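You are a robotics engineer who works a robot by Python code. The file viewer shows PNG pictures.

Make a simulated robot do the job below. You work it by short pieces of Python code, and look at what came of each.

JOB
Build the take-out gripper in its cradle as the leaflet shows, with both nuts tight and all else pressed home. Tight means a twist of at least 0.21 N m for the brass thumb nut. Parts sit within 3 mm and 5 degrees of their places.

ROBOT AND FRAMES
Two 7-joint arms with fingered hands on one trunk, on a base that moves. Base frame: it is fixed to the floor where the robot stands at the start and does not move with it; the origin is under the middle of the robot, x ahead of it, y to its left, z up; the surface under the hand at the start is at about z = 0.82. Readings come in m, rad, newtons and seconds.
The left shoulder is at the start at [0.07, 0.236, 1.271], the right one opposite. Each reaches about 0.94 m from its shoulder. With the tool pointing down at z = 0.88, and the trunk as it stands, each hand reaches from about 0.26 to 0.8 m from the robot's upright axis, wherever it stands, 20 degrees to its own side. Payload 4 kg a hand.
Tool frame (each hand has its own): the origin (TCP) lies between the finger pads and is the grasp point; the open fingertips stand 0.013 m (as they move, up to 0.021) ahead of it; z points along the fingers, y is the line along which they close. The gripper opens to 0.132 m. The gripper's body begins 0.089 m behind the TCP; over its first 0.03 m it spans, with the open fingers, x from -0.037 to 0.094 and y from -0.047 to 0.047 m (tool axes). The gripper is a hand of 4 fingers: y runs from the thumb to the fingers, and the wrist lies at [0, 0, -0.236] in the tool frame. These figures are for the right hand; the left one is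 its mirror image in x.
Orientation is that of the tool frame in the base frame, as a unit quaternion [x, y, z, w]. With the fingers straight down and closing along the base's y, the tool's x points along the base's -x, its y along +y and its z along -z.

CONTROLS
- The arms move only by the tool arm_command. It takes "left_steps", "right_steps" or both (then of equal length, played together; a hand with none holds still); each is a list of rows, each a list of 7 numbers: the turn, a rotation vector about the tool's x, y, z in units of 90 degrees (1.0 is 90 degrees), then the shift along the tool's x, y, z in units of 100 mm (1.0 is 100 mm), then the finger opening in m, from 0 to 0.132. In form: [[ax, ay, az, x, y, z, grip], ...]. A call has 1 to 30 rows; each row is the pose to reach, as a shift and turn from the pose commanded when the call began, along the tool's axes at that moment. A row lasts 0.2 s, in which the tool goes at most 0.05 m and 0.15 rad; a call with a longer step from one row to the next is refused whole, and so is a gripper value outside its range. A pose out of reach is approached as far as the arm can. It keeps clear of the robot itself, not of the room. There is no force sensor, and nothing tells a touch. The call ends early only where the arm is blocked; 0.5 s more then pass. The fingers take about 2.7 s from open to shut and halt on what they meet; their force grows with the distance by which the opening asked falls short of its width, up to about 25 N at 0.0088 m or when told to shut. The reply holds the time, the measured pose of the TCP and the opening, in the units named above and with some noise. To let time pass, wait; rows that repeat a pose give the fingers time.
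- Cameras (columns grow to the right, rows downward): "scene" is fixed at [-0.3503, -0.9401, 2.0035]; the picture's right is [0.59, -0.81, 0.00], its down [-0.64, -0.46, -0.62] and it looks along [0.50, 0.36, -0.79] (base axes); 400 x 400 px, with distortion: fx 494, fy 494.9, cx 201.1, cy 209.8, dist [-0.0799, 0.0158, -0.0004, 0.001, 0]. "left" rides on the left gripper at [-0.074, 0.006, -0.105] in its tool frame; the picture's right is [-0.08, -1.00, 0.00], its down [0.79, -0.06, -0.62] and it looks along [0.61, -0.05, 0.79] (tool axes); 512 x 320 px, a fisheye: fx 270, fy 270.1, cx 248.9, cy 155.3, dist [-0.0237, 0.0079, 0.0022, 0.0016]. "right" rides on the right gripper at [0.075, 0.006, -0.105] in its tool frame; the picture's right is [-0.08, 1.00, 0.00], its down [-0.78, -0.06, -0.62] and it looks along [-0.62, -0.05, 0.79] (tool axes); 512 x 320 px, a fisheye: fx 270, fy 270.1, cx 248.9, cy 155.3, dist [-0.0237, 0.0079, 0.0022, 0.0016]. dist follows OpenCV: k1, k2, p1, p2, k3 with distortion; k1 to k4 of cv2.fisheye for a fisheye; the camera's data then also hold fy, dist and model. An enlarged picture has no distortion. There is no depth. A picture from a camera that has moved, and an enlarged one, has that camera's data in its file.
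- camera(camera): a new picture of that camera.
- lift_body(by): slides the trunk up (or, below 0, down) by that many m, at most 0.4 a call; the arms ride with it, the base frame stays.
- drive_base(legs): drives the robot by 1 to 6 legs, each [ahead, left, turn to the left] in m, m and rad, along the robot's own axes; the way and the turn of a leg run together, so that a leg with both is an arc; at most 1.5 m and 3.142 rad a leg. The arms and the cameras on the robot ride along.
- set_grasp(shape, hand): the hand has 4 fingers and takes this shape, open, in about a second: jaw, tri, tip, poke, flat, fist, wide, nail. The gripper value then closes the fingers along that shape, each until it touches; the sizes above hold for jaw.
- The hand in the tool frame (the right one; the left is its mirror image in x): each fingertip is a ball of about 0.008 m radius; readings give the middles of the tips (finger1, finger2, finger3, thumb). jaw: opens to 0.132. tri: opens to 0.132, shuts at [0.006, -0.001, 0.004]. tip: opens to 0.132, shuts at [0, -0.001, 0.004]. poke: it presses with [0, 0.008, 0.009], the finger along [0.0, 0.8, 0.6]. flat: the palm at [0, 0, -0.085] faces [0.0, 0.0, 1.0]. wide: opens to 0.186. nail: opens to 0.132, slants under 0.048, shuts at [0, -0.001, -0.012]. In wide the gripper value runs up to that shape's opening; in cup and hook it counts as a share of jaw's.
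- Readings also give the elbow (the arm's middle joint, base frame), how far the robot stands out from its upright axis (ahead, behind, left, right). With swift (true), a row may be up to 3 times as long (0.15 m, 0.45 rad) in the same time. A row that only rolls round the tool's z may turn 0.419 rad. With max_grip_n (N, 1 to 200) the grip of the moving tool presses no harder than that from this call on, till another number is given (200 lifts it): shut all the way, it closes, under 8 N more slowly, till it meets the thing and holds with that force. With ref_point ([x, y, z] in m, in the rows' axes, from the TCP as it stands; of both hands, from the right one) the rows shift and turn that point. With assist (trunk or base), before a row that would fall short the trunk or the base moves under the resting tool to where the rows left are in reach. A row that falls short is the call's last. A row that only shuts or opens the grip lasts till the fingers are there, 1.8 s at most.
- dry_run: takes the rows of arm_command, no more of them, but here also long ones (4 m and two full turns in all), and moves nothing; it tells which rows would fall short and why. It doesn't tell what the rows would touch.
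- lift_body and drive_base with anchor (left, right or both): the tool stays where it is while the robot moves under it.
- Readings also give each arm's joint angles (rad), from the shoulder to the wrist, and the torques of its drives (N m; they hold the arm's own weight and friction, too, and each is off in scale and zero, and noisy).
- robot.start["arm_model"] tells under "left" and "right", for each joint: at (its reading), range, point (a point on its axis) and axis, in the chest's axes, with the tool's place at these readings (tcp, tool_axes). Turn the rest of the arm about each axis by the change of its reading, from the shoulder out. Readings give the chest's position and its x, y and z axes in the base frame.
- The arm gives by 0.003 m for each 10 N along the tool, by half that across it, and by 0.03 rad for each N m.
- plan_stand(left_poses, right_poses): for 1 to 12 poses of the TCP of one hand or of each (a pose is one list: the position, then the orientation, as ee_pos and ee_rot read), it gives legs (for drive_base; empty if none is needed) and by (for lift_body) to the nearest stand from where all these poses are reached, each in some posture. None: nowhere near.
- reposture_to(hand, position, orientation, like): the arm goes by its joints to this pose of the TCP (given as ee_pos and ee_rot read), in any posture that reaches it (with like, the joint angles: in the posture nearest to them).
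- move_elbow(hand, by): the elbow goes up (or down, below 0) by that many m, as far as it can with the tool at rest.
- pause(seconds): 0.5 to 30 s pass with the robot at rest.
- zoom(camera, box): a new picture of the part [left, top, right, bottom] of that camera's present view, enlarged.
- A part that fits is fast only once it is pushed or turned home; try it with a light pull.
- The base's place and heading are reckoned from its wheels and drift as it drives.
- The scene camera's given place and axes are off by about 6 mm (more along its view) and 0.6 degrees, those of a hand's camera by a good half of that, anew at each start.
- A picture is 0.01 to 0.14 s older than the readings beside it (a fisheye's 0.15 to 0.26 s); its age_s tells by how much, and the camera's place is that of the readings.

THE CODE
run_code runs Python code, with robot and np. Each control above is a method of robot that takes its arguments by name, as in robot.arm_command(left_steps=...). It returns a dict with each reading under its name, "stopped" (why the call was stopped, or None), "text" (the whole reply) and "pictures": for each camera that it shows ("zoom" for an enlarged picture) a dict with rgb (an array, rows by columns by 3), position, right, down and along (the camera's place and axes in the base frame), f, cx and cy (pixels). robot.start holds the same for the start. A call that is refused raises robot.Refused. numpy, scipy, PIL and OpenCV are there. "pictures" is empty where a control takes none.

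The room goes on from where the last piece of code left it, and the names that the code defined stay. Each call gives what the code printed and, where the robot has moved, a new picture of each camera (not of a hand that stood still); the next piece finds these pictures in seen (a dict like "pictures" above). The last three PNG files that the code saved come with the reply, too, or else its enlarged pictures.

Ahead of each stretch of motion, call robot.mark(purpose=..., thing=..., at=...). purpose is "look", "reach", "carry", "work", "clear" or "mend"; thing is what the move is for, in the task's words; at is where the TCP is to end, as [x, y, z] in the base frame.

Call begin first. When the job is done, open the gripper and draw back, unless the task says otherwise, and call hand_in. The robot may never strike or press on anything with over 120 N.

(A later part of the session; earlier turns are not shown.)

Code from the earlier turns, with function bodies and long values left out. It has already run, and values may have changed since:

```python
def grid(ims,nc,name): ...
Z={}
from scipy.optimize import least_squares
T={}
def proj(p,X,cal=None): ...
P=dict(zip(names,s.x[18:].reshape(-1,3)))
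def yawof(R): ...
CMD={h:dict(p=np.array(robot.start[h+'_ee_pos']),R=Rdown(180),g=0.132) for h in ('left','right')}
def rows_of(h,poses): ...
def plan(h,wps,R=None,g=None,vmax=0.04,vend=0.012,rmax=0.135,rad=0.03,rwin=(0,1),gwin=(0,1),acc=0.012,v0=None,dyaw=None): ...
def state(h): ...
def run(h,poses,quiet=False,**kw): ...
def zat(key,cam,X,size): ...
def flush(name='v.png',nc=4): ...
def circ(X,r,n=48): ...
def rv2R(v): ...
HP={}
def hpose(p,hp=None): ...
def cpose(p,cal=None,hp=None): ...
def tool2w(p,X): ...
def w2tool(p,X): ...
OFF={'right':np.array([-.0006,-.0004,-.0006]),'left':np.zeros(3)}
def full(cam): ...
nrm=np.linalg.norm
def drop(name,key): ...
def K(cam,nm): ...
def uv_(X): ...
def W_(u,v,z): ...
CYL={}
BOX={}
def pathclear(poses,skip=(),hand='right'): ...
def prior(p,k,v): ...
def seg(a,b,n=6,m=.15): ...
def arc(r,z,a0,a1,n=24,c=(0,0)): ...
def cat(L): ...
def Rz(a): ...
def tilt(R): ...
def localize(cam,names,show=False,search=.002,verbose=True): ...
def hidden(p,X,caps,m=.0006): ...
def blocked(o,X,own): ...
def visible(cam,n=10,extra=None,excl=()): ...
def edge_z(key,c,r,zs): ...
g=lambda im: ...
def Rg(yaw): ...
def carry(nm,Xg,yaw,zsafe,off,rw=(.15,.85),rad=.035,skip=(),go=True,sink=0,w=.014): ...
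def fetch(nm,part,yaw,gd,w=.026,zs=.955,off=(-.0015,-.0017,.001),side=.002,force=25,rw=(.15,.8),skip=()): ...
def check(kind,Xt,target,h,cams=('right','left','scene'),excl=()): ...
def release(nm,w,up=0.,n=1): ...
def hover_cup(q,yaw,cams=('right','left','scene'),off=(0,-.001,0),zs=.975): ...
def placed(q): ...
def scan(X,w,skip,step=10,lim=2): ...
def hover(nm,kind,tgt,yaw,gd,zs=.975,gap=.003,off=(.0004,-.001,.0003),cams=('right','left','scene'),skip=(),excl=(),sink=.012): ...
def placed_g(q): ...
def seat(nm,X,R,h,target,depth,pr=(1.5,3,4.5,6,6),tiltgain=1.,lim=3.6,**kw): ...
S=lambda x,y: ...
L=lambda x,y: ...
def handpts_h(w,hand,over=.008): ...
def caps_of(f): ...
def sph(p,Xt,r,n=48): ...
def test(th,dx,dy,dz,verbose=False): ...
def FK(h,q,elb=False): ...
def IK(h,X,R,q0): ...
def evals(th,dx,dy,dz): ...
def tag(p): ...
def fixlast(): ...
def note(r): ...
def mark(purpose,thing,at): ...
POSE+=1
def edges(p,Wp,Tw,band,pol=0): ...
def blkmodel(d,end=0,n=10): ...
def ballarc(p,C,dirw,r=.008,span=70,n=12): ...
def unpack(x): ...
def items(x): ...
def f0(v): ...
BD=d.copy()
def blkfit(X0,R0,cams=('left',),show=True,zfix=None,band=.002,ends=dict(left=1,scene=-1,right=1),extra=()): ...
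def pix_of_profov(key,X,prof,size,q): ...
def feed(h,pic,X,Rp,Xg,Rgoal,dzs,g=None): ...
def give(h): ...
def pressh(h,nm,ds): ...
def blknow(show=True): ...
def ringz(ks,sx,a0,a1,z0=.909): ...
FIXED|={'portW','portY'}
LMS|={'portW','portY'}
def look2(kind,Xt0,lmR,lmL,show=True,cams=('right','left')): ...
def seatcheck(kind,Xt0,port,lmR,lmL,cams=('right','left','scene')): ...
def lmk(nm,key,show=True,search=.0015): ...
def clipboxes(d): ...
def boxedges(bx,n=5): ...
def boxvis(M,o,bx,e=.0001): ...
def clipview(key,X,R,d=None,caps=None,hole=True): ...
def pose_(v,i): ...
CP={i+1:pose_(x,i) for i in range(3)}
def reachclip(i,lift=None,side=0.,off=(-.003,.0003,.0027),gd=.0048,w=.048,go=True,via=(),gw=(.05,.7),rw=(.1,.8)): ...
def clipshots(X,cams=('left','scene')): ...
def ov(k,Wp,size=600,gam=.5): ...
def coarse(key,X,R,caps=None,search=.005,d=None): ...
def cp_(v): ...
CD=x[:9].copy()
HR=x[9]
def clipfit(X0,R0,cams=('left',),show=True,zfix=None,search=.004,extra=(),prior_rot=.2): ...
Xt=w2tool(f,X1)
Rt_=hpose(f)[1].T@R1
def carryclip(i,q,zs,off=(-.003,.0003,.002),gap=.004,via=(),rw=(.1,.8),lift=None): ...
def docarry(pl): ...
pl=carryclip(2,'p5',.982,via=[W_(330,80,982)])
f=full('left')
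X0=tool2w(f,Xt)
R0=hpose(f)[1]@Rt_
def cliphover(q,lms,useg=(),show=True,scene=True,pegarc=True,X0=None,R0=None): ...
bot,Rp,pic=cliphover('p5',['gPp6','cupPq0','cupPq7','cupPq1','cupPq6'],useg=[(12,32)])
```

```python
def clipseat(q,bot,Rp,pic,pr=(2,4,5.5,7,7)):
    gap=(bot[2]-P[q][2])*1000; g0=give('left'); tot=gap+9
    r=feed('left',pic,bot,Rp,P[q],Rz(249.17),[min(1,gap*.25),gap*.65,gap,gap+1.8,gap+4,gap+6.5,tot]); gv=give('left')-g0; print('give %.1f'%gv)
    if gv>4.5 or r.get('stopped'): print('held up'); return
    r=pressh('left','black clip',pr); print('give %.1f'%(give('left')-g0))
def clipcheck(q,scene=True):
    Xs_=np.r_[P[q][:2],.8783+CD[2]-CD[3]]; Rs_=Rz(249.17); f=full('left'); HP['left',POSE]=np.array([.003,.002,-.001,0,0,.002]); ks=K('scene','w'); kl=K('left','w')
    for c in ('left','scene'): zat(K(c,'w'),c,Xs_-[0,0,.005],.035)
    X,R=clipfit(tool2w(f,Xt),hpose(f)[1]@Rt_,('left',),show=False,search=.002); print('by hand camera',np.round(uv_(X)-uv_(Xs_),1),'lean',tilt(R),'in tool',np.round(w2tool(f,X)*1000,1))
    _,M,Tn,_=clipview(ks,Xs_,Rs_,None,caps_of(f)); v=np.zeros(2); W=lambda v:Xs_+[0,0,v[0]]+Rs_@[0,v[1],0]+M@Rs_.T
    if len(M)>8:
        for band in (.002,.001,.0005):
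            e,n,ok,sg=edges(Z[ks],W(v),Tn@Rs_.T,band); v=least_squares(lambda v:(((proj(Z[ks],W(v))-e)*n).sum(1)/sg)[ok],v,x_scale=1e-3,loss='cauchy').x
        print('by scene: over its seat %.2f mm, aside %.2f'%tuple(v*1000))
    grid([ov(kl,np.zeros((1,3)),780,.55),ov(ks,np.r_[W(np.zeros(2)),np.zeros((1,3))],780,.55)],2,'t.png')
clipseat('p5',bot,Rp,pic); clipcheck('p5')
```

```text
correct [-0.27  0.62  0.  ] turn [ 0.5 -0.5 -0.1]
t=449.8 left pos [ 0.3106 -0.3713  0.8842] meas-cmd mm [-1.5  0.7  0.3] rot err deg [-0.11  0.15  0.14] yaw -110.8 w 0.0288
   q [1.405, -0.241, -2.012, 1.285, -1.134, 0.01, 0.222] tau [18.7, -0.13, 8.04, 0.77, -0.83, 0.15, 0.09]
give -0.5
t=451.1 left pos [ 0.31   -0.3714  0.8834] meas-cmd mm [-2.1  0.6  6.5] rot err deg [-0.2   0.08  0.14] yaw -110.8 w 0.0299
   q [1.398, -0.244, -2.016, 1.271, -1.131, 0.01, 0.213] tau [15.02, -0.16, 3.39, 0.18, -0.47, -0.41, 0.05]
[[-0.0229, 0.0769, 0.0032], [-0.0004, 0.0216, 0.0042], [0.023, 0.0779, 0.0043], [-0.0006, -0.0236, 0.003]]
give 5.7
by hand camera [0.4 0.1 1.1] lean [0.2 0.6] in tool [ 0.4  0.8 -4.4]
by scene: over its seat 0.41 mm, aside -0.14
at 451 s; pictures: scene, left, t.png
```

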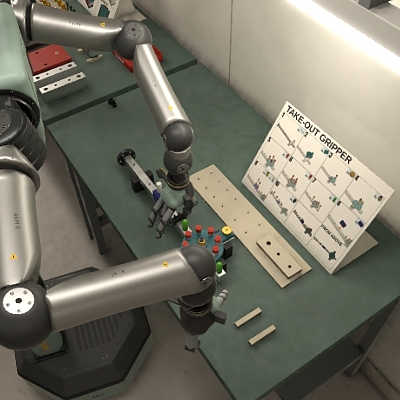

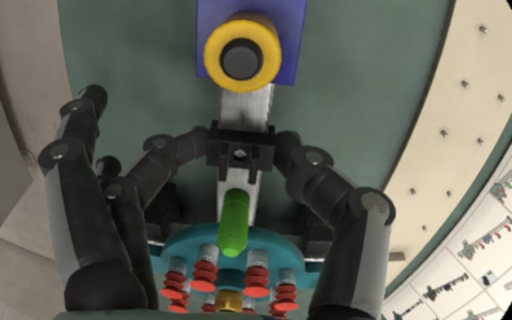

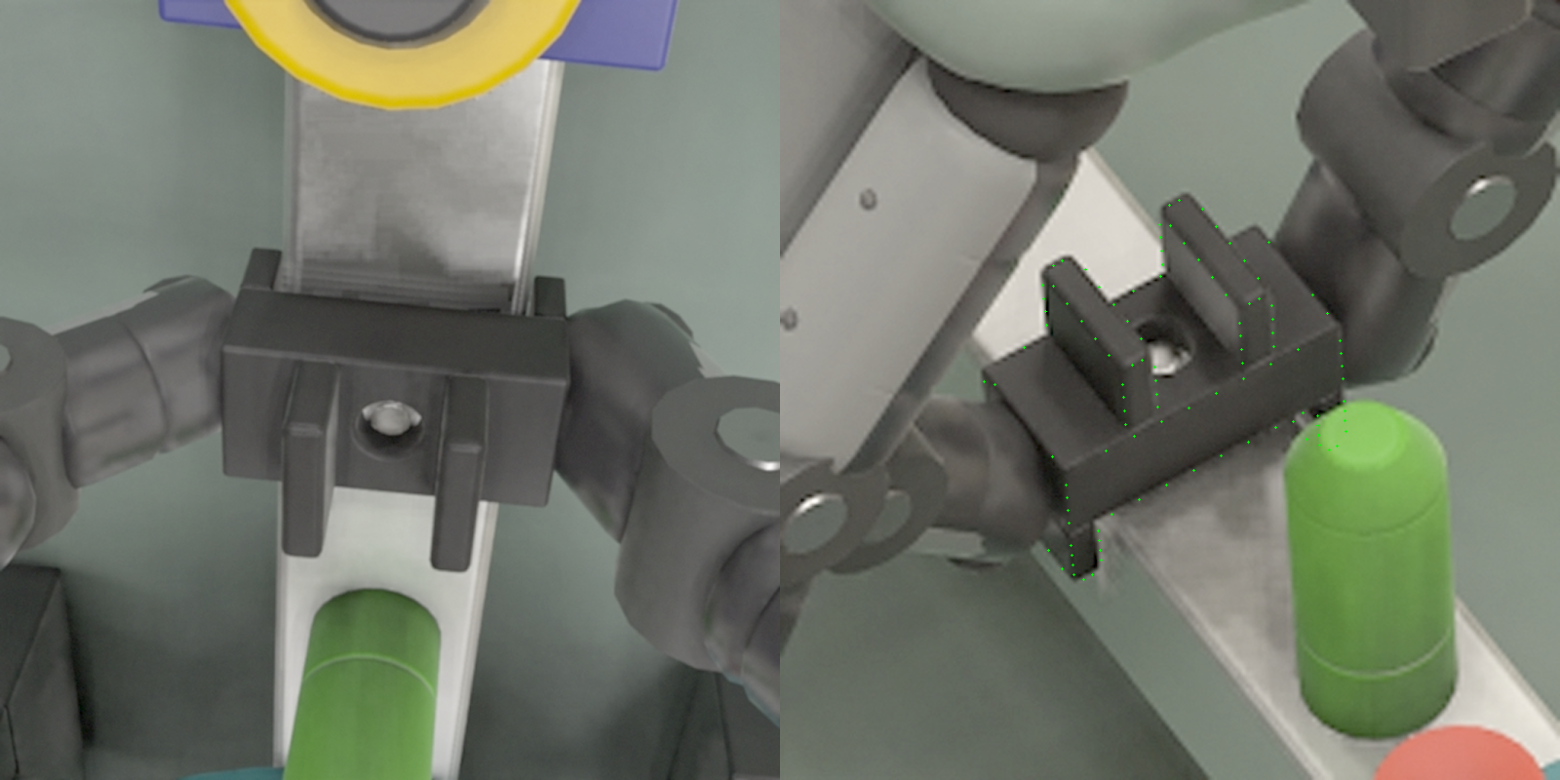

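```python
def releaseL(nm,w,up):
    p=CMD['left']['p']+[0,0,up]; R=CMD['left']['R']; mark('clear',nm,p)
    r=run('left',[(p,R,CMD['left']['g']),(p,R,w)],quiet=True); print('open',r['left_gripper_width'],r['left_fingertips']); assert r['left_gripper_width']>w-.006; return r
def placedclip(q): u_=uv_(P[q])[0]; BOX['clip'+q]=(u_-8,u_+8,-16.2,16.6,888.8); BOX['fins'+q]=(u_-8,u_+8,-8.6,9,899.7); CYL.pop(q,None); LMS.discard(q)
releaseL('black clip',.044,.006); placedclip('p5')
r=reachclip(3,lift=.985,via=[W_(330,85,985)],off=(-.0024,0,.0017),gw=(.3,.7),rw=(.25,.85))
def clipgrasp(i):
    X,Rc=CP[i]; f=full('left'); HP['left',POSE]=np.r_[0,0,0,CMD['left']['p']+OFF['left']-f['ee']]
    X1,R1=clipfit(X,Rc,('left',),zfix=X[2],search=.005); e=w2tool(f,X1)*1000; dy=(yawof(R1)-yawof(hpose(f)[1])+180)%360-180
    print('z fixed: clip top in tool',np.round(e,1),'yaw diff %.1f'%dy,'lean',tilt(R1))
    X2,R2=clipfit(X1,R1,('left',),search=0,show=False); print('z free: clip top in tool',np.round(w2tool(f,X2)*1000,1),'lean',tilt(R2)); flush('t.png'); return f,X2,R2
f,X,Rc=clipgrasp(3)
```

```text
open 0.0431 [[-0.0228, 0.0992, -0.0088], [0.0007, 0.0295, 0.0058], [0.0228, 0.1008, -0.0113], [0.0003, -0.0316, 0.0042]]
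path clearance [(('table', 3.1), 23), (('clipp5', 4.1), 0), (('table', 10.7), 22)] of 24
24 turn 47 every row is in reach
left fingertips at the last pose, as now bent (base frame): [[0.697, 0.038, 0.853], [0.768, 0.047, 0.833], [0.715, -0.004, 0.855], [0.824, 0.074, 0.832]]
t=458.7 left pos [0.7962 0.065  0.8377] meas-cmd mm [-0.5  3.2  0.8] rot err deg [-0.13  0.04  0.01] yaw -64.0 w 0.046
   q [1.333, 0.745, -2.143, 0.803, -0.902, 0.401, -0.288] tau [20.71, 2.77, 4.98, -1.7, 0.12, 0.05, 0.03]
[[-0.0237, 0.0997, -0.0101], [0.0002, 0.0315, 0.0059], [0.0232, 0.1015, -0.0116], [-0.0002, -0.0328, 0.0036]]
z fixed: clip top in tool [ 1.3 -0.1 -0.8] yaw diff -0.5 lean [0.  0.8]
z free: clip top in tool [ 0.6 -0.1 -1.7] lean [-0.3  0.9]
at 459 s; pictures: scene, left, t.png
```

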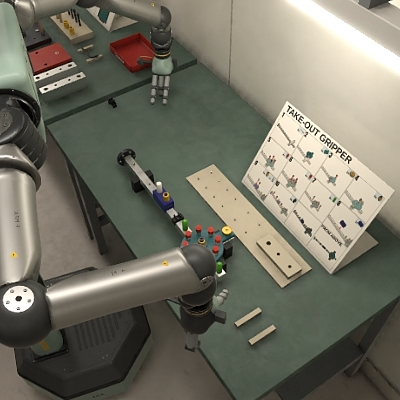

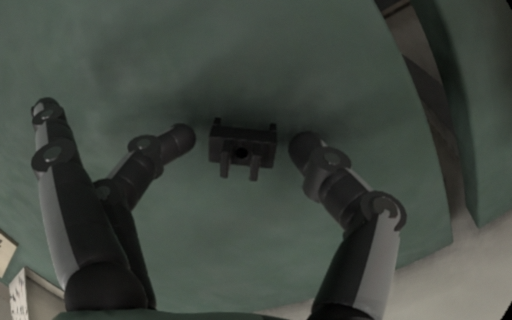

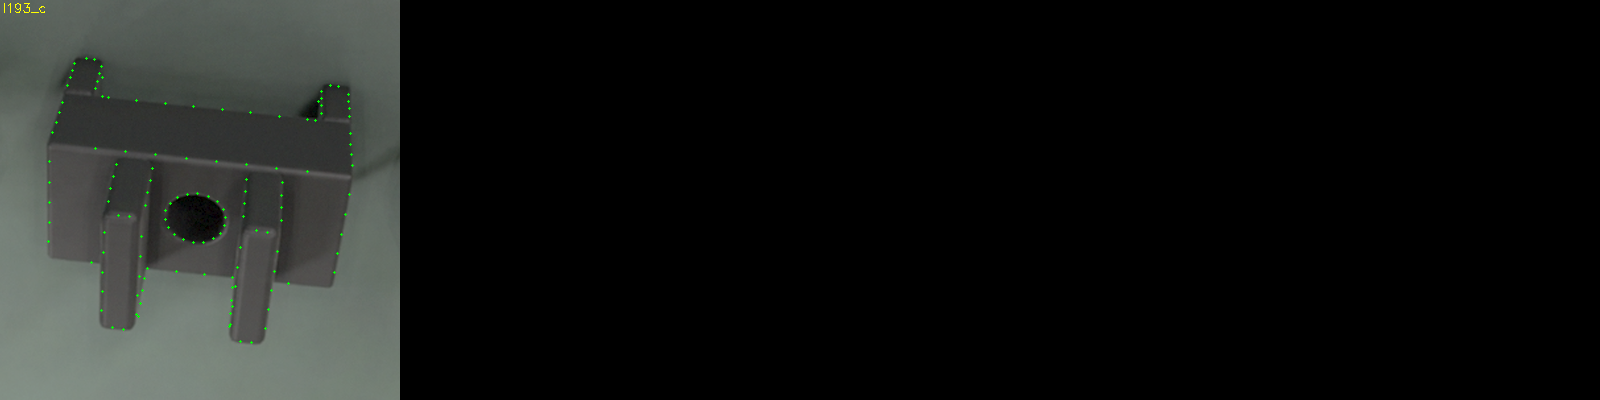

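```python
def clippinch(X,Rc):
    global Xt,Rt_
    hp=HP['left',POSE].copy(); r=run('left',[(CMD['left']['p'].copy(),CMD['left']['R'],0.)]*3,max_grip_n=25); print(r['left_fingertips']); HP['left',POSE]=hp
    X1,R1=clipfit(X,Rc,search=.003,show=False); f=Z[K('left','c')]; Xt=w2tool(f,X1); Rt_=hpose(f)[1].T@R1
    print('lean',tilt(R1),'yaw %.1f'%((yawof(R1)-yawof(hpose(f)[1])+180)%360-180),'in tool',np.round(Xt*1000,1)); assert .026<r['left_gripper_width']<.032 and nrm(Xt)<.006
clippinch(X,Rc)
pl=carryclip(3,'p2',.95,off=(-.0025,.0004,.0025),via=[W_(450,110,950)])
```

```text
t=460.6 left pos [0.7963 0.0652 0.8377] meas-cmd mm [-0.4  3.4  0.8] rot err deg [-0.13  0.04  0.01] yaw -64.0 w 0.0276
   q [1.333, 0.745, -2.143, 0.803, -0.902, 0.403, -0.288] tau [20.61, 2.47, 5.29, -1.82, 0.22, 0.09, 0.06]
[[-0.0231, 0.0852, 0.0004], [-0.0001, 0.0215, 0.0052], [0.0227, 0.0868, -0.0007], [0.0, -0.0231, 0.0029]]
lean [0.2 1.3] yaw -0.3 in tool [ 0.5 -0.2 -2. ]
path clearance [(('beam', 10.4), 18), (('beam', 15.9), 17), (('table', 23.2), 0)] of 19
[(704, 301, 827), (704, 301, 840), (703, 301, 860), (692, 292, 883), (665, 272, 892), (634, 248, 898), (602, 224, 904), (570, 200, 910), (538, 176, 917), (506, 152, 923), (475, 129, 929), (442, 105, 933), (409, 82, 934), (376, 60, 934), (342, 38, 934), (312, 18, 934), (292, 4, 922), (290, 2, 901), (290, 2, 888), (290, 2, 881)]
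20 turn -47 every row is in reach
left fingertips at the last pose, as now bent (base frame): [[0.297, -0.165, 0.902], [0.348, -0.21, 0.894], [0.278, -0.208, 0.903], [0.389, -0.226, 0.894]]
at 461 s; pictures: scene, left, 2777_zoom.png
```

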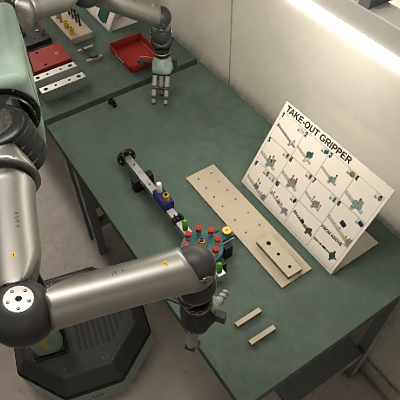

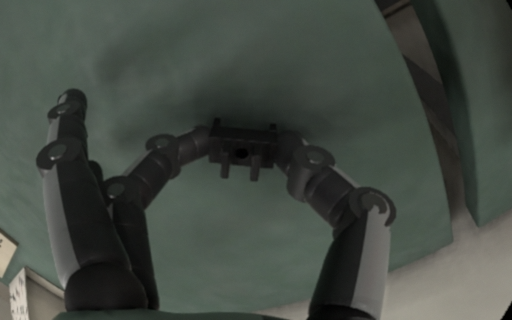

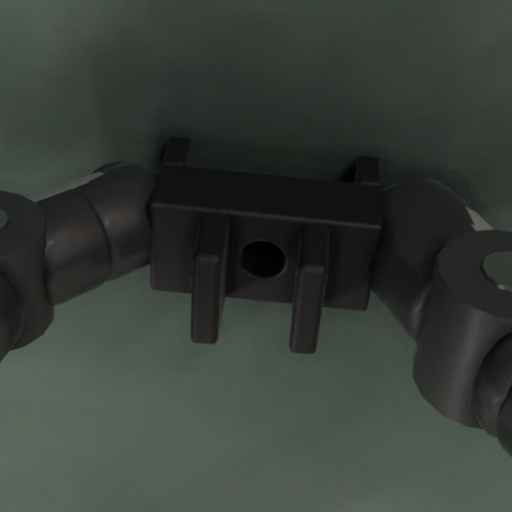

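```python
r=docarry(pl); print(visible('left') if False else '')
bot,Rp,pic=cliphover('p2',['wP'],useg=[(12,20),(40,60)])
```

```text
t=466.3 left pos [ 0.3692 -0.2155  0.9009] meas-cmd mm [-0.9  2.6  3.7] rot err deg [-0.12  0.15  0.29] yaw -110.5 w 0.0275
   q [1.433, 0.244, -2.0, 1.869, -1.14, -0.201, 0.267] tau [18.22, -0.05, 9.55, 1.57, 0.32, 0.04, 0.06]
[[-0.024, 0.0815, 0.0036], [-0.0001, 0.0215, 0.0052], [0.0237, 0.0778, 0.0028], [0.0, -0.0231, 0.0029]]

('left', 196) true-cmd [-1.5  2.3  4.3] mrad [-2.9  4.3  3.8] res mm {'wP': np.float64(0.05)}
hp [ 6.6  1.3 -4.4 -0.9 -1.1  0.6] true-cmd [-1.8  1.5  4.3] half beam 12.29
hole-peg [1.  0.1 5.6] lean [1.  0.3] yaw 249.3 in tool [ 0.8 -0.2 -1.9]
at 466 s; pictures: scene, left, t.png
```

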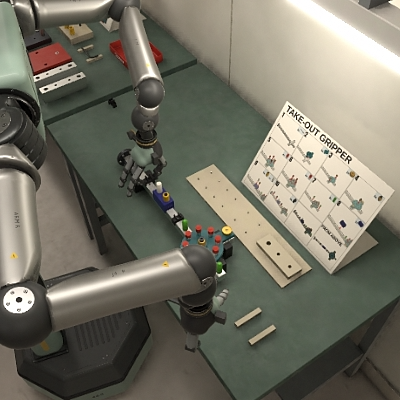

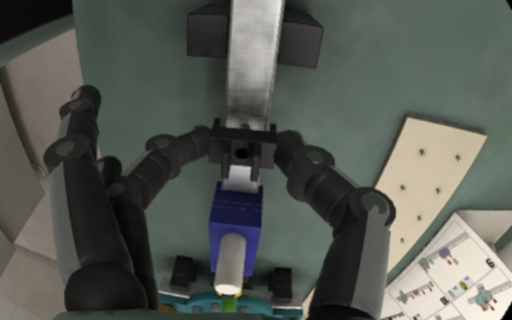

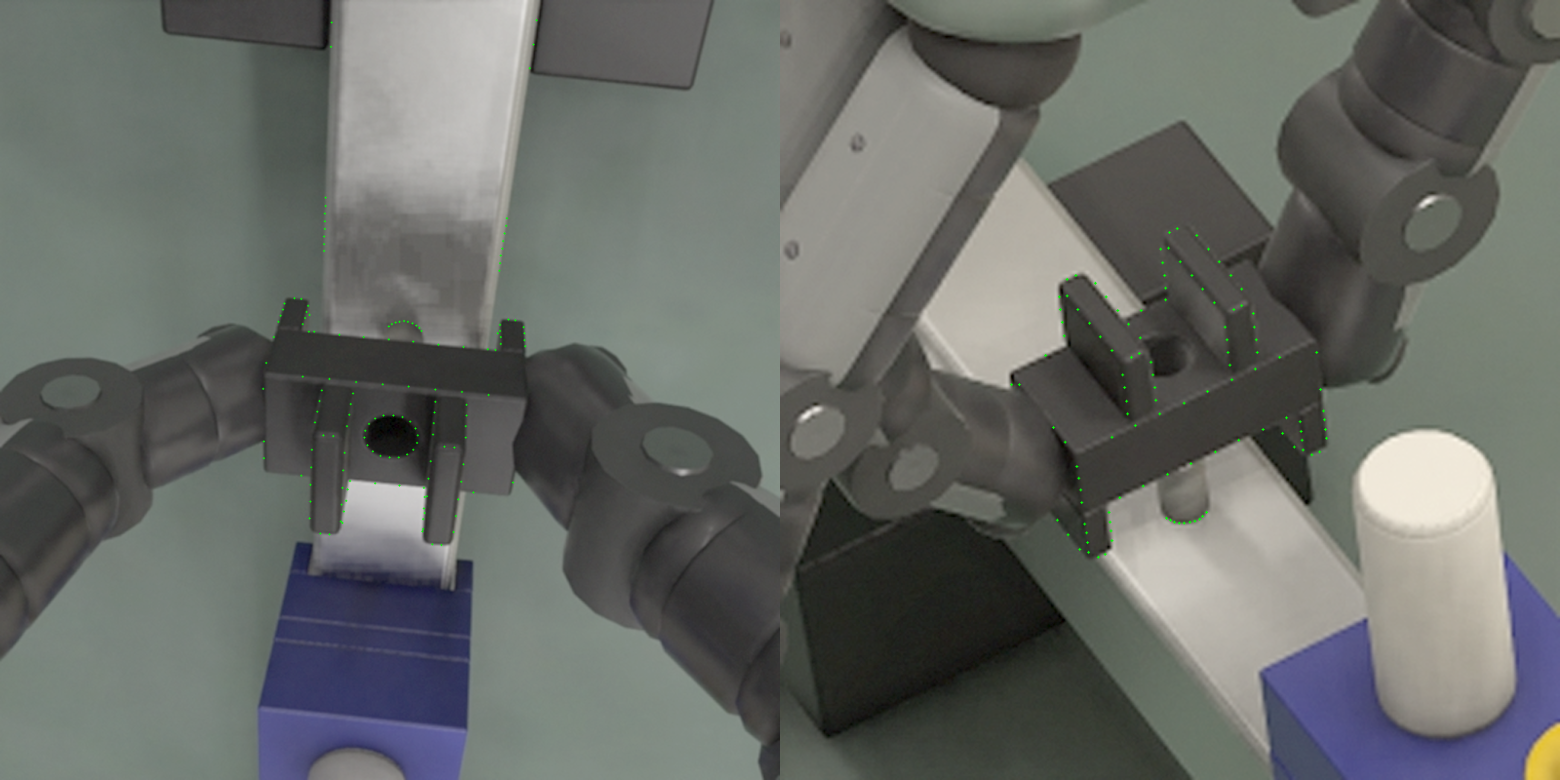

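```python
clipseat('p2',bot,Rp,pic,pr=(2,4,6,7.3,7.3)); clipcheck('p2')
```

```text
correct [-0.47 -0.85  0.  ] turn [ 0.3 -1.  -0.1]
t=468.1 left pos [ 0.3678 -0.2165  0.8857] meas-cmd mm [-1.7  2.5  3.2] rot err deg [-0.12  0.12 -0.16] yaw -111.1 w 0.0276
   q [1.408, 0.216, -2.021, 1.831, -1.133, -0.229, 0.253] tau [17.5, -0.59, 9.39, 1.74, 0.81, -0.24, 0.02]
give -0.6
t=469.1 left pos [ 0.369  -0.2176  0.883 ] meas-cmd mm [-0.5  1.4  7.8] rot err deg [-0.21  0.05 -0.16] yaw -111.1 w 0.0282
   q [1.403, 0.218, -2.023, 1.822, -1.127, -0.23, 0.243] tau [14.53, 0.3, 4.71, 0.44, 1.09, -0.52, -0.03]
[[-0.024, 0.0815, 0.0036], [-0.0001, 0.0215, 0.0052], [0.0237, 0.0778, 0.0028], [0.0006, -0.0219, 0.0032]]
give 4.0
by hand camera [0.9 0.7 0.8] lean [0.3 1. ] in tool [ 0.2  0.5 -4.4]
by scene: over its seat 0.09 mm, aside -0.12
at 469 s; pictures: scene, left, t.png
```

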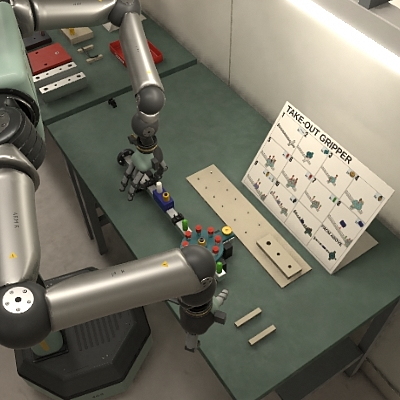

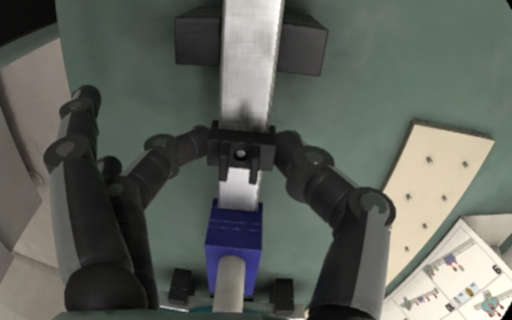

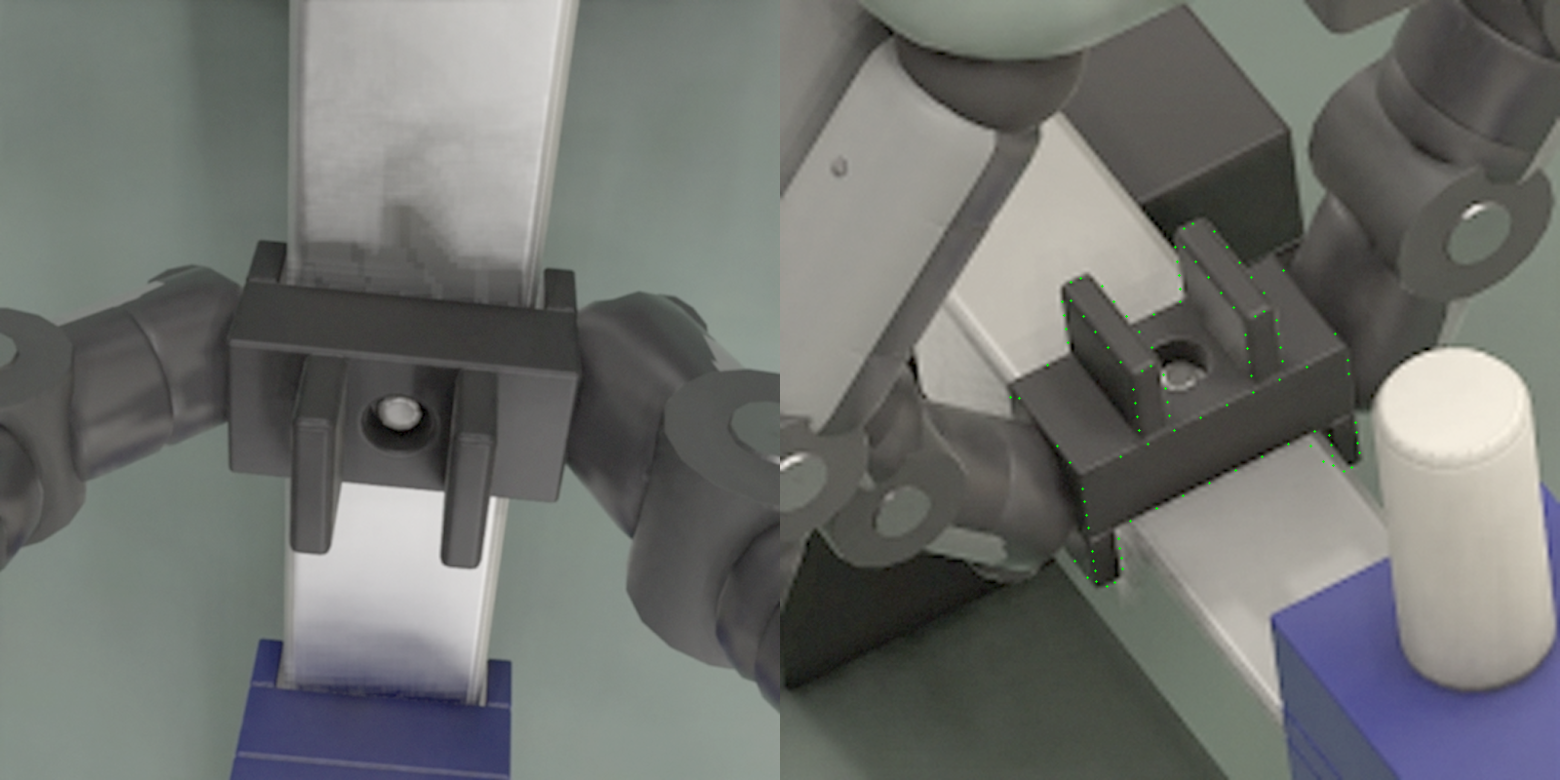

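```python
releaseL('black clip',.044,.005); placedclip('p2')
r=reachclip(1,lift=.95,via=[W_(450,50,950)],off=(-.0024,0,.0022),gw=(.3,.7),rw=(.15,.85))
f,X,Rc=clipgrasp(1)
```

```text
open 0.0447 [[-0.0231, 0.0949, -0.0057], [0.0004, 0.0305, 0.0053], [0.0224, 0.1, -0.0103], [-0.0001, -0.0321, 0.0042]]
path clearance [(('table', 3.1), 20), (('clipp2', 5.1), 0), (('clipp2', 10.1), 1)] of 21
21 turn 97 every row is in reach
left fingertips at the last pose, as now bent (base frame): [[0.585, 0.095, 0.849], [0.624, 0.152, 0.834], [0.629, 0.079, 0.853], [0.64, 0.212, 0.831]]
t=476.0 left pos [0.6317 0.185  0.8372] meas-cmd mm [-0.5  3.2  0.8] rot err deg [-0.1  -0.1  -0.06] yaw -14.5 w 0.0485
   q [1.26, 1.379, -2.035, 1.658, -0.77, -0.068, 0.593] tau [9.47, 3.29, 7.79, 1.46, 0.22, 0.16, 0.1]
[[-0.0232, 0.1033, -0.0127], [0.0002, 0.0325, 0.0045], [0.0226, 0.1026, -0.0123], [0.0006, -0.0348, 0.0037]]
z fixed: clip top in tool [-0.8 -0.2 -0.8] yaw diff -0.7 lean [-0.1  0.8]
z free: clip top in tool [-1.7 -0.1 -2.1] lean [-0.6 -0.1]
at 476 s; pictures: scene, left, t.png
```

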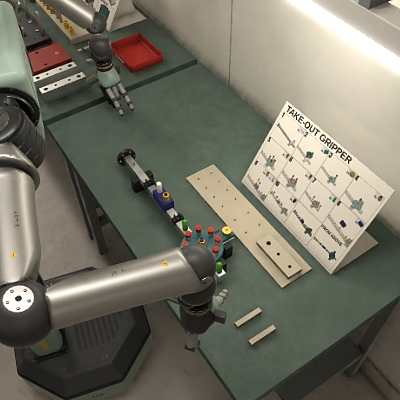

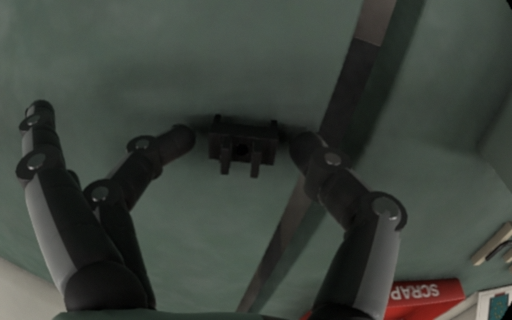

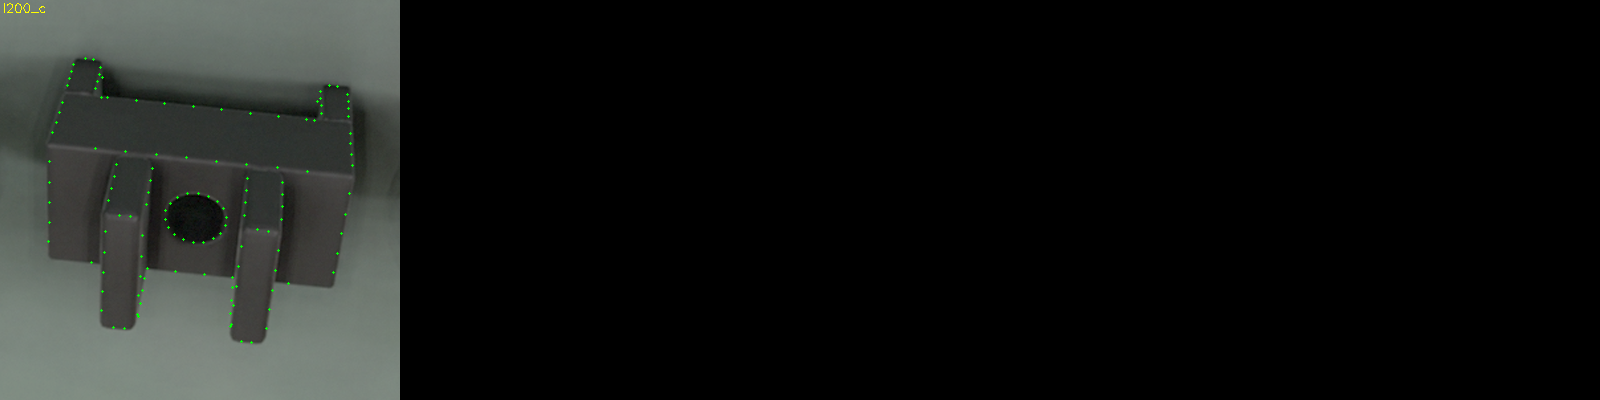

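```python
hp=HP['left',POSE].copy(); tg=CMD['left']['p']+CMD['left']['R']@[-.0019,0,0]
r=run('left',[(tg,CMD['left']['R'],.042)]+[(tg,CMD['left']['R'],0.)]*3,max_grip_n=25); print(r['left_fingertips']); HP['left',POSE]=hp
X1,R1=clipfit(X,Rc,search=.003,show=True); f=Z[K('left','c')]; Xt=w2tool(f,X1); Rt_=hpose(f)[1].T@R1
print('lean',tilt(R1),'yaw %.1f'%((yawof(R1)-yawof(hpose(f)[1])+180)%360-180),'in tool',np.round(Xt*1000,1)); flush('t.png')
pl=carryclip(1,'p1',.95,off=(-.0018,.0015,.0035),via=[W_(520,45,950)],rw=(.1,.8))
```

```text
t=477.6 left pos [0.63   0.1848 0.8359] meas-cmd mm [-0.3  2.5 -0.5] rot err deg [-0.1  -0.1  -0.06] yaw -14.5 w 0.0341
   q [1.257, 1.382, -2.035, 1.665, -0.766, -0.072, 0.593] tau [10.56, 4.0, 7.98, 0.97, 0.37, 0.05, 0.02]
[[-0.0236, 0.0851, 0.0011], [0.0004, 0.0203, 0.0031], [0.0229, 0.0802, 0.0025], [-0.0012, -0.0237, 0.0024]]
lean [0.3 0.1] yaw 0.2 in tool [ 2.  -0.7 -3.4]
path clearance [(('beam', 8.9), 18), (('beam', 14.7), 17), (('flange', 24.6), 16)] of 19
[(756, 102, 826), (756, 102, 840), (756, 102, 862), (742, 99, 885), (716, 93, 893), (689, 86, 898), (663, 80, 904), (636, 73, 909), (609, 67, 915), (583, 60, 921), (556, 54, 926), (529, 47, 931), (502, 39, 934), (476, 30, 934), (449, 21, 934), (418, 11, 934), (393, 2, 922), (389, 1, 900), (389, 1, 886), (389, 1, 879)]
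20 turn -96 every row is in reach
left fingertips at the last pose, as now bent (base frame): [[0.332, -0.072, 0.9], [0.384, -0.117, 0.894], [0.32, -0.117, 0.897], [0.425, -0.133, 0.892]]
at 478 s; pictures: scene, left, t.png
```

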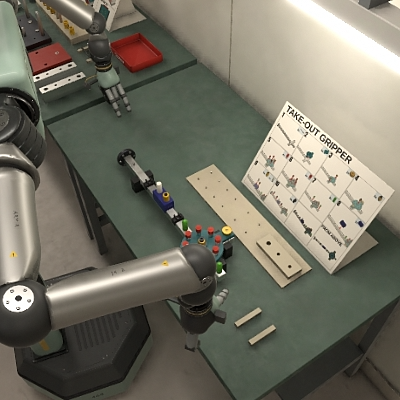

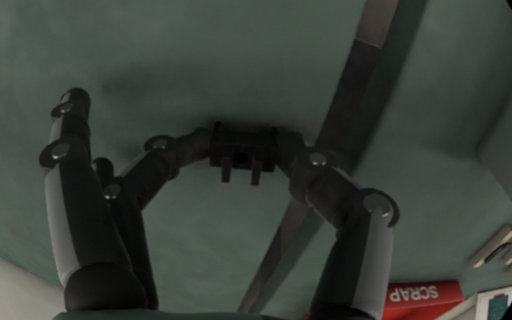

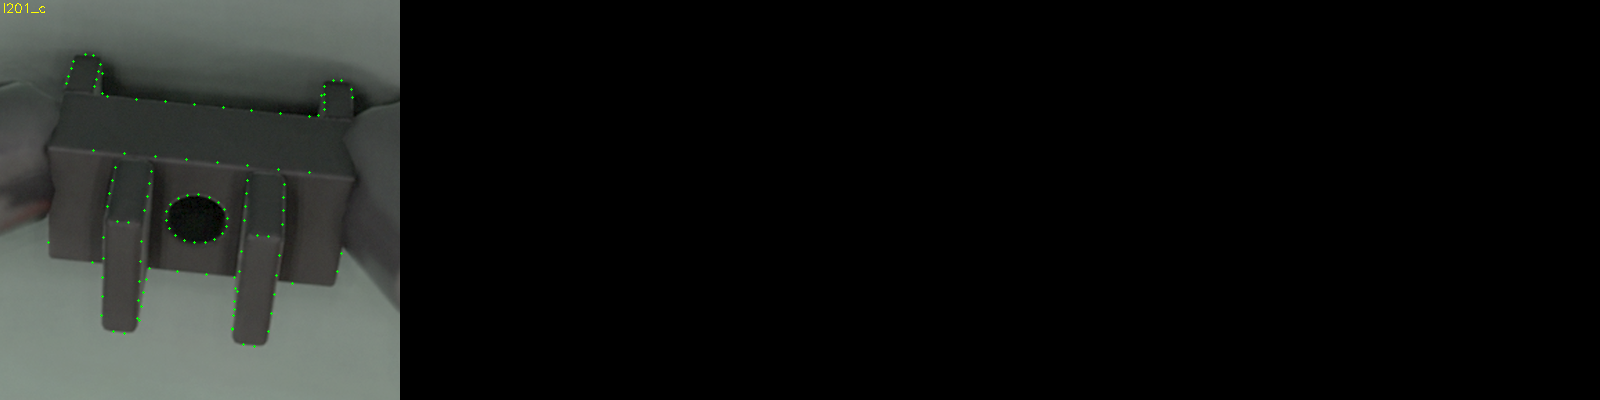

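```python
r=docarry(pl)
bot,Rp,pic=cliphover('p1',['wP'],useg=[(12,24),(-45,-28)])
```

```text
t=482.7 left pos [ 0.404  -0.1218  0.8956] meas-cmd mm [-0.7  2.9  0.8] rot err deg [-0.22  0.09  0.04] yaw -110.8 w 0.0341
   q [1.388, 0.548, -1.993, 2.072, -1.162, -0.323, 0.145] tau [16.92, 0.58, 8.7, 2.73, 0.33, 0.04, -0.01]
[[-0.023, 0.0824, 0.0023], [0.0004, 0.0203, 0.0031], [0.023, 0.0775, 0.0038], [-0.0012, -0.0237, 0.0024]]
('left', 203) true-cmd [-0.3  2.5  0.7] mrad [-5.   2.8  0.8] res mm {'wP': np.float64(0.03)}
hp [ 1.2  5.2 -3.6 -0.4 -1.  -0.2] true-cmd [-1.1  1.9  0.6] half beam 11.51
hole-peg [0.3 0.4 0.8] lean [ 1.  -0.1] yaw 248.7 in tool [ 2.3 -0.7 -3.1]
at 483 s; pictures: scene, left, t.png
```

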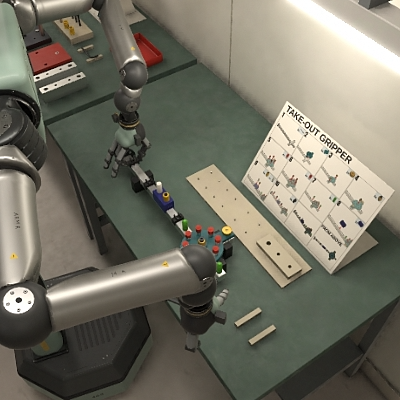

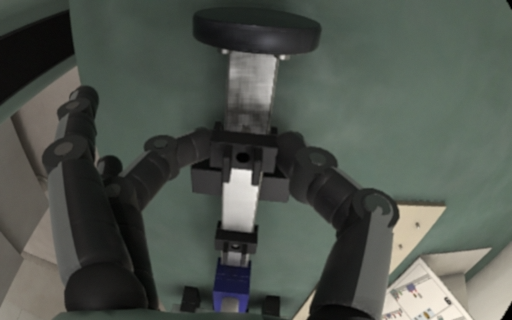

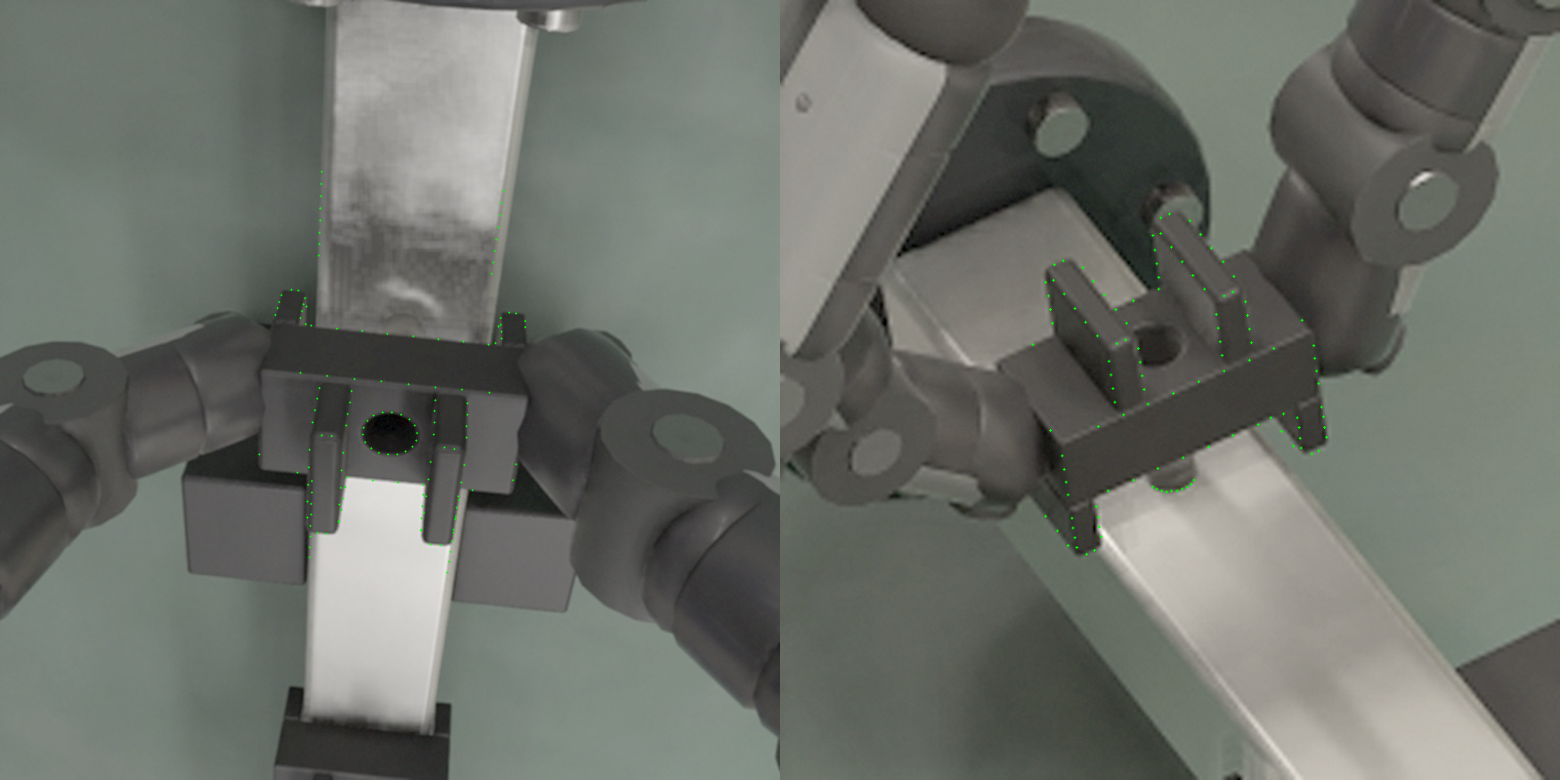

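```python
drop('wP',K('left','wP')); hk=('left',POSE); q='p1'; HP[hk]=np.array([.003,.003,-.002,-.0005,-.001,.0012]); f=full('left'); caps=caps_of(f)
Xp2=np.r_[P['p2'][:2],.8784+CD[2]-CD[3]]; Rp2=Rz(249.17); k2=K('left','c2'); zat(k2,'left',W_(262,0,890),.04); k3=K('left','pg'); zat(k3,'left',P['p1']+Rz(69.17)@[.003,0,-.009],.012)
kl,ks=K('left','w'),K('scene','w'); X0=tool2w(f,np.array([.0022,-.0007,-.0032])); R0=hpose(f)[1]@Rt_
vl=clipview(kl,X0,R0,None,caps); vl=(kl,*cat([vl[1:3],arc(HR,0,0,340,18)])); vs=clipview(ks,X0,R0,None,caps)[:3]; _,M2,T2,_=clipview(k2,Xp2,Rp2,None,caps)
Mb,Tb=blkmodel(BD,1); okb=(Mb[:,0]>.0325)&(Mb[:,2]<-.002); Xblk=(P['portW']+P['portY'])/2; Rblk=Rz(69.2)
d=cpose(Z[ks])[0]-P[q]; a0=np.degrees(np.arctan2(d[1],d[0])); Mg,Tg=arc(.0029,0,a0-55,a0+55,10); Wg=Mg+np.r_[P[q][:2],.8783]
def its(v):
    HP[hk]=v[:6]; X=X0+v[9:12]; R=rv2R(v[6:9])@R0
    return [(Z[k],X+M@R.T,Tn@R.T) for k,M,Tn in (vl,vs)]+[(Z[ks],Wg,Tg),(Z[k2],Xp2+M2@Rp2.T,T2@Rp2.T),(Z[k2],Xblk+Mb[okb]@Rblk.T,Tb[okb]@Rblk.T),(Z[kl],*cat([seg(W_(388+a,s*12.35,877),W_(388+b,s*12.35,877),8,0) for s in (1,-1) for a,b in ((10,24),(-30,-22))]))],X,R
x=np.r_[HP[hk],np.zeros(6)]
for band in (.002,.0012,.0008,.0005,.0005):
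    E=[edges(*i,band if j<5 else .0004) for j,i in enumerate(its(x)[0])]
    fn=lambda v:np.concatenate([(((proj(p,Wp)-e)*n).sum(1)/sg)[ok]*(1 if j<5 else .4) for j,((p,Wp,Tw),(e,n,ok,sg)) in enumerate(zip(its(v)[0],E))]+[prior(Z[kl],hk,v[:6])/1.5])
    x=least_squares(fn,x,x_scale=1e-3,loss='soft_l1').x
I,X,Rp=its(x); bot=X-Rp[:,2]*(CD[2]-CD[3]); pic=Z[kl]
print('hp',np.round(x[:6]*1000,1)); print('hole-peg',np.round(uv_(bot)-uv_(P[q]),2),'lean',tilt(Rp),'yaw %.1f'%(yawof(Rp)%360),'in tool',np.round(w2tool(f,X)*1000,1))
grid([ov(k2,np.concatenate([I[3][1],I[4][1]]),530,.6),ov(k3,circ(np.r_[P[q][:2],.8783],.0029,24),530,1),ov(ks,np.concatenate([I[1][1],I[2][1]]),530,.6)],3,'t.png')
```

```text
hp [ 4.   0.3 -0.1 -1.9 -2.8  1.4]
hole-peg [-1.5 -0.3  2.8] lean [ 0.6 -0.4] yaw 248.8 in tool [ 2.  -0.7 -3.5]
at 483 s; pictures: t.png
```

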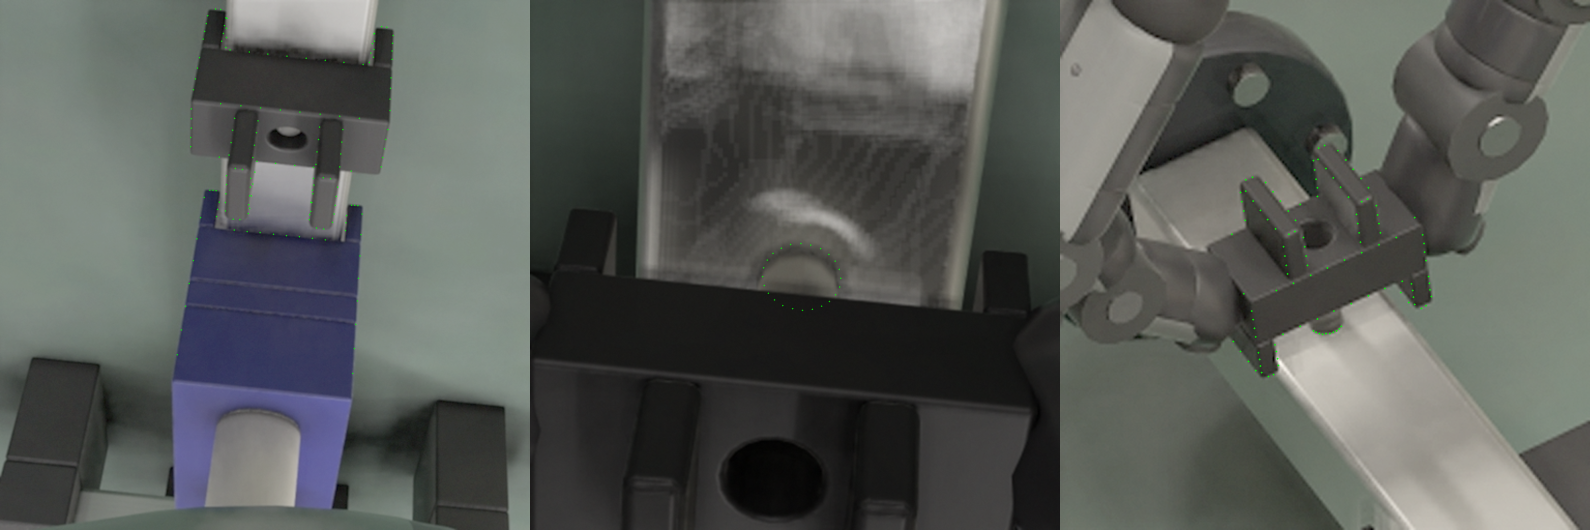

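```python
bot2=bot+Rz(69.17)@[.0002,0,0]
clipseat('p1',bot2,Rp,pic,pr=(2,4,6,7.3,7.3)); clipcheck('p1')
```

```text
correct [0.79 1.13 0.  ] turn [-0.4 -0.6  0.4]
t=484.3 left pos [ 0.4045 -0.1217  0.8834] meas-cmd mm [-0.9  1.8  0.4] rot err deg [0.06 0.06 0.16] yaw -110.3 w 0.0334
   q [1.365, 0.541, -2.004, 2.051, -1.148, -0.353, 0.14] tau [17.32, 0.88, 8.37, 2.54, 0.22, -0.36, -0.03]
give -0.4
t=485.4 left pos [ 0.4038 -0.1214  0.8818] meas-cmd mm [-1.6  2.1  6.1] rot err deg [-0.06 -0.16  0.16] yaw -110.3 w 0.0334
   q [1.36, 0.541, -2.005, 2.044, -1.145, -0.358, 0.131] tau [14.57, 0.85, 5.55, 0.95, 0.91, -0.66, 0.03]
[[-0.0228, 0.0779, 0.0039], [0.0004, 0.0203, 0.0031], [0.023, 0.0775, 0.0038], [-0.0012, -0.0237, 0.0024]]
give 5.3
by hand camera [2.2 0.2 0.1] lean [0.5 1.2] in tool [ 1.7 -0.6 -5.1]
by scene: over its seat 0.04 mm, aside -0.05
at 485 s; pictures: scene, left, t.png
```

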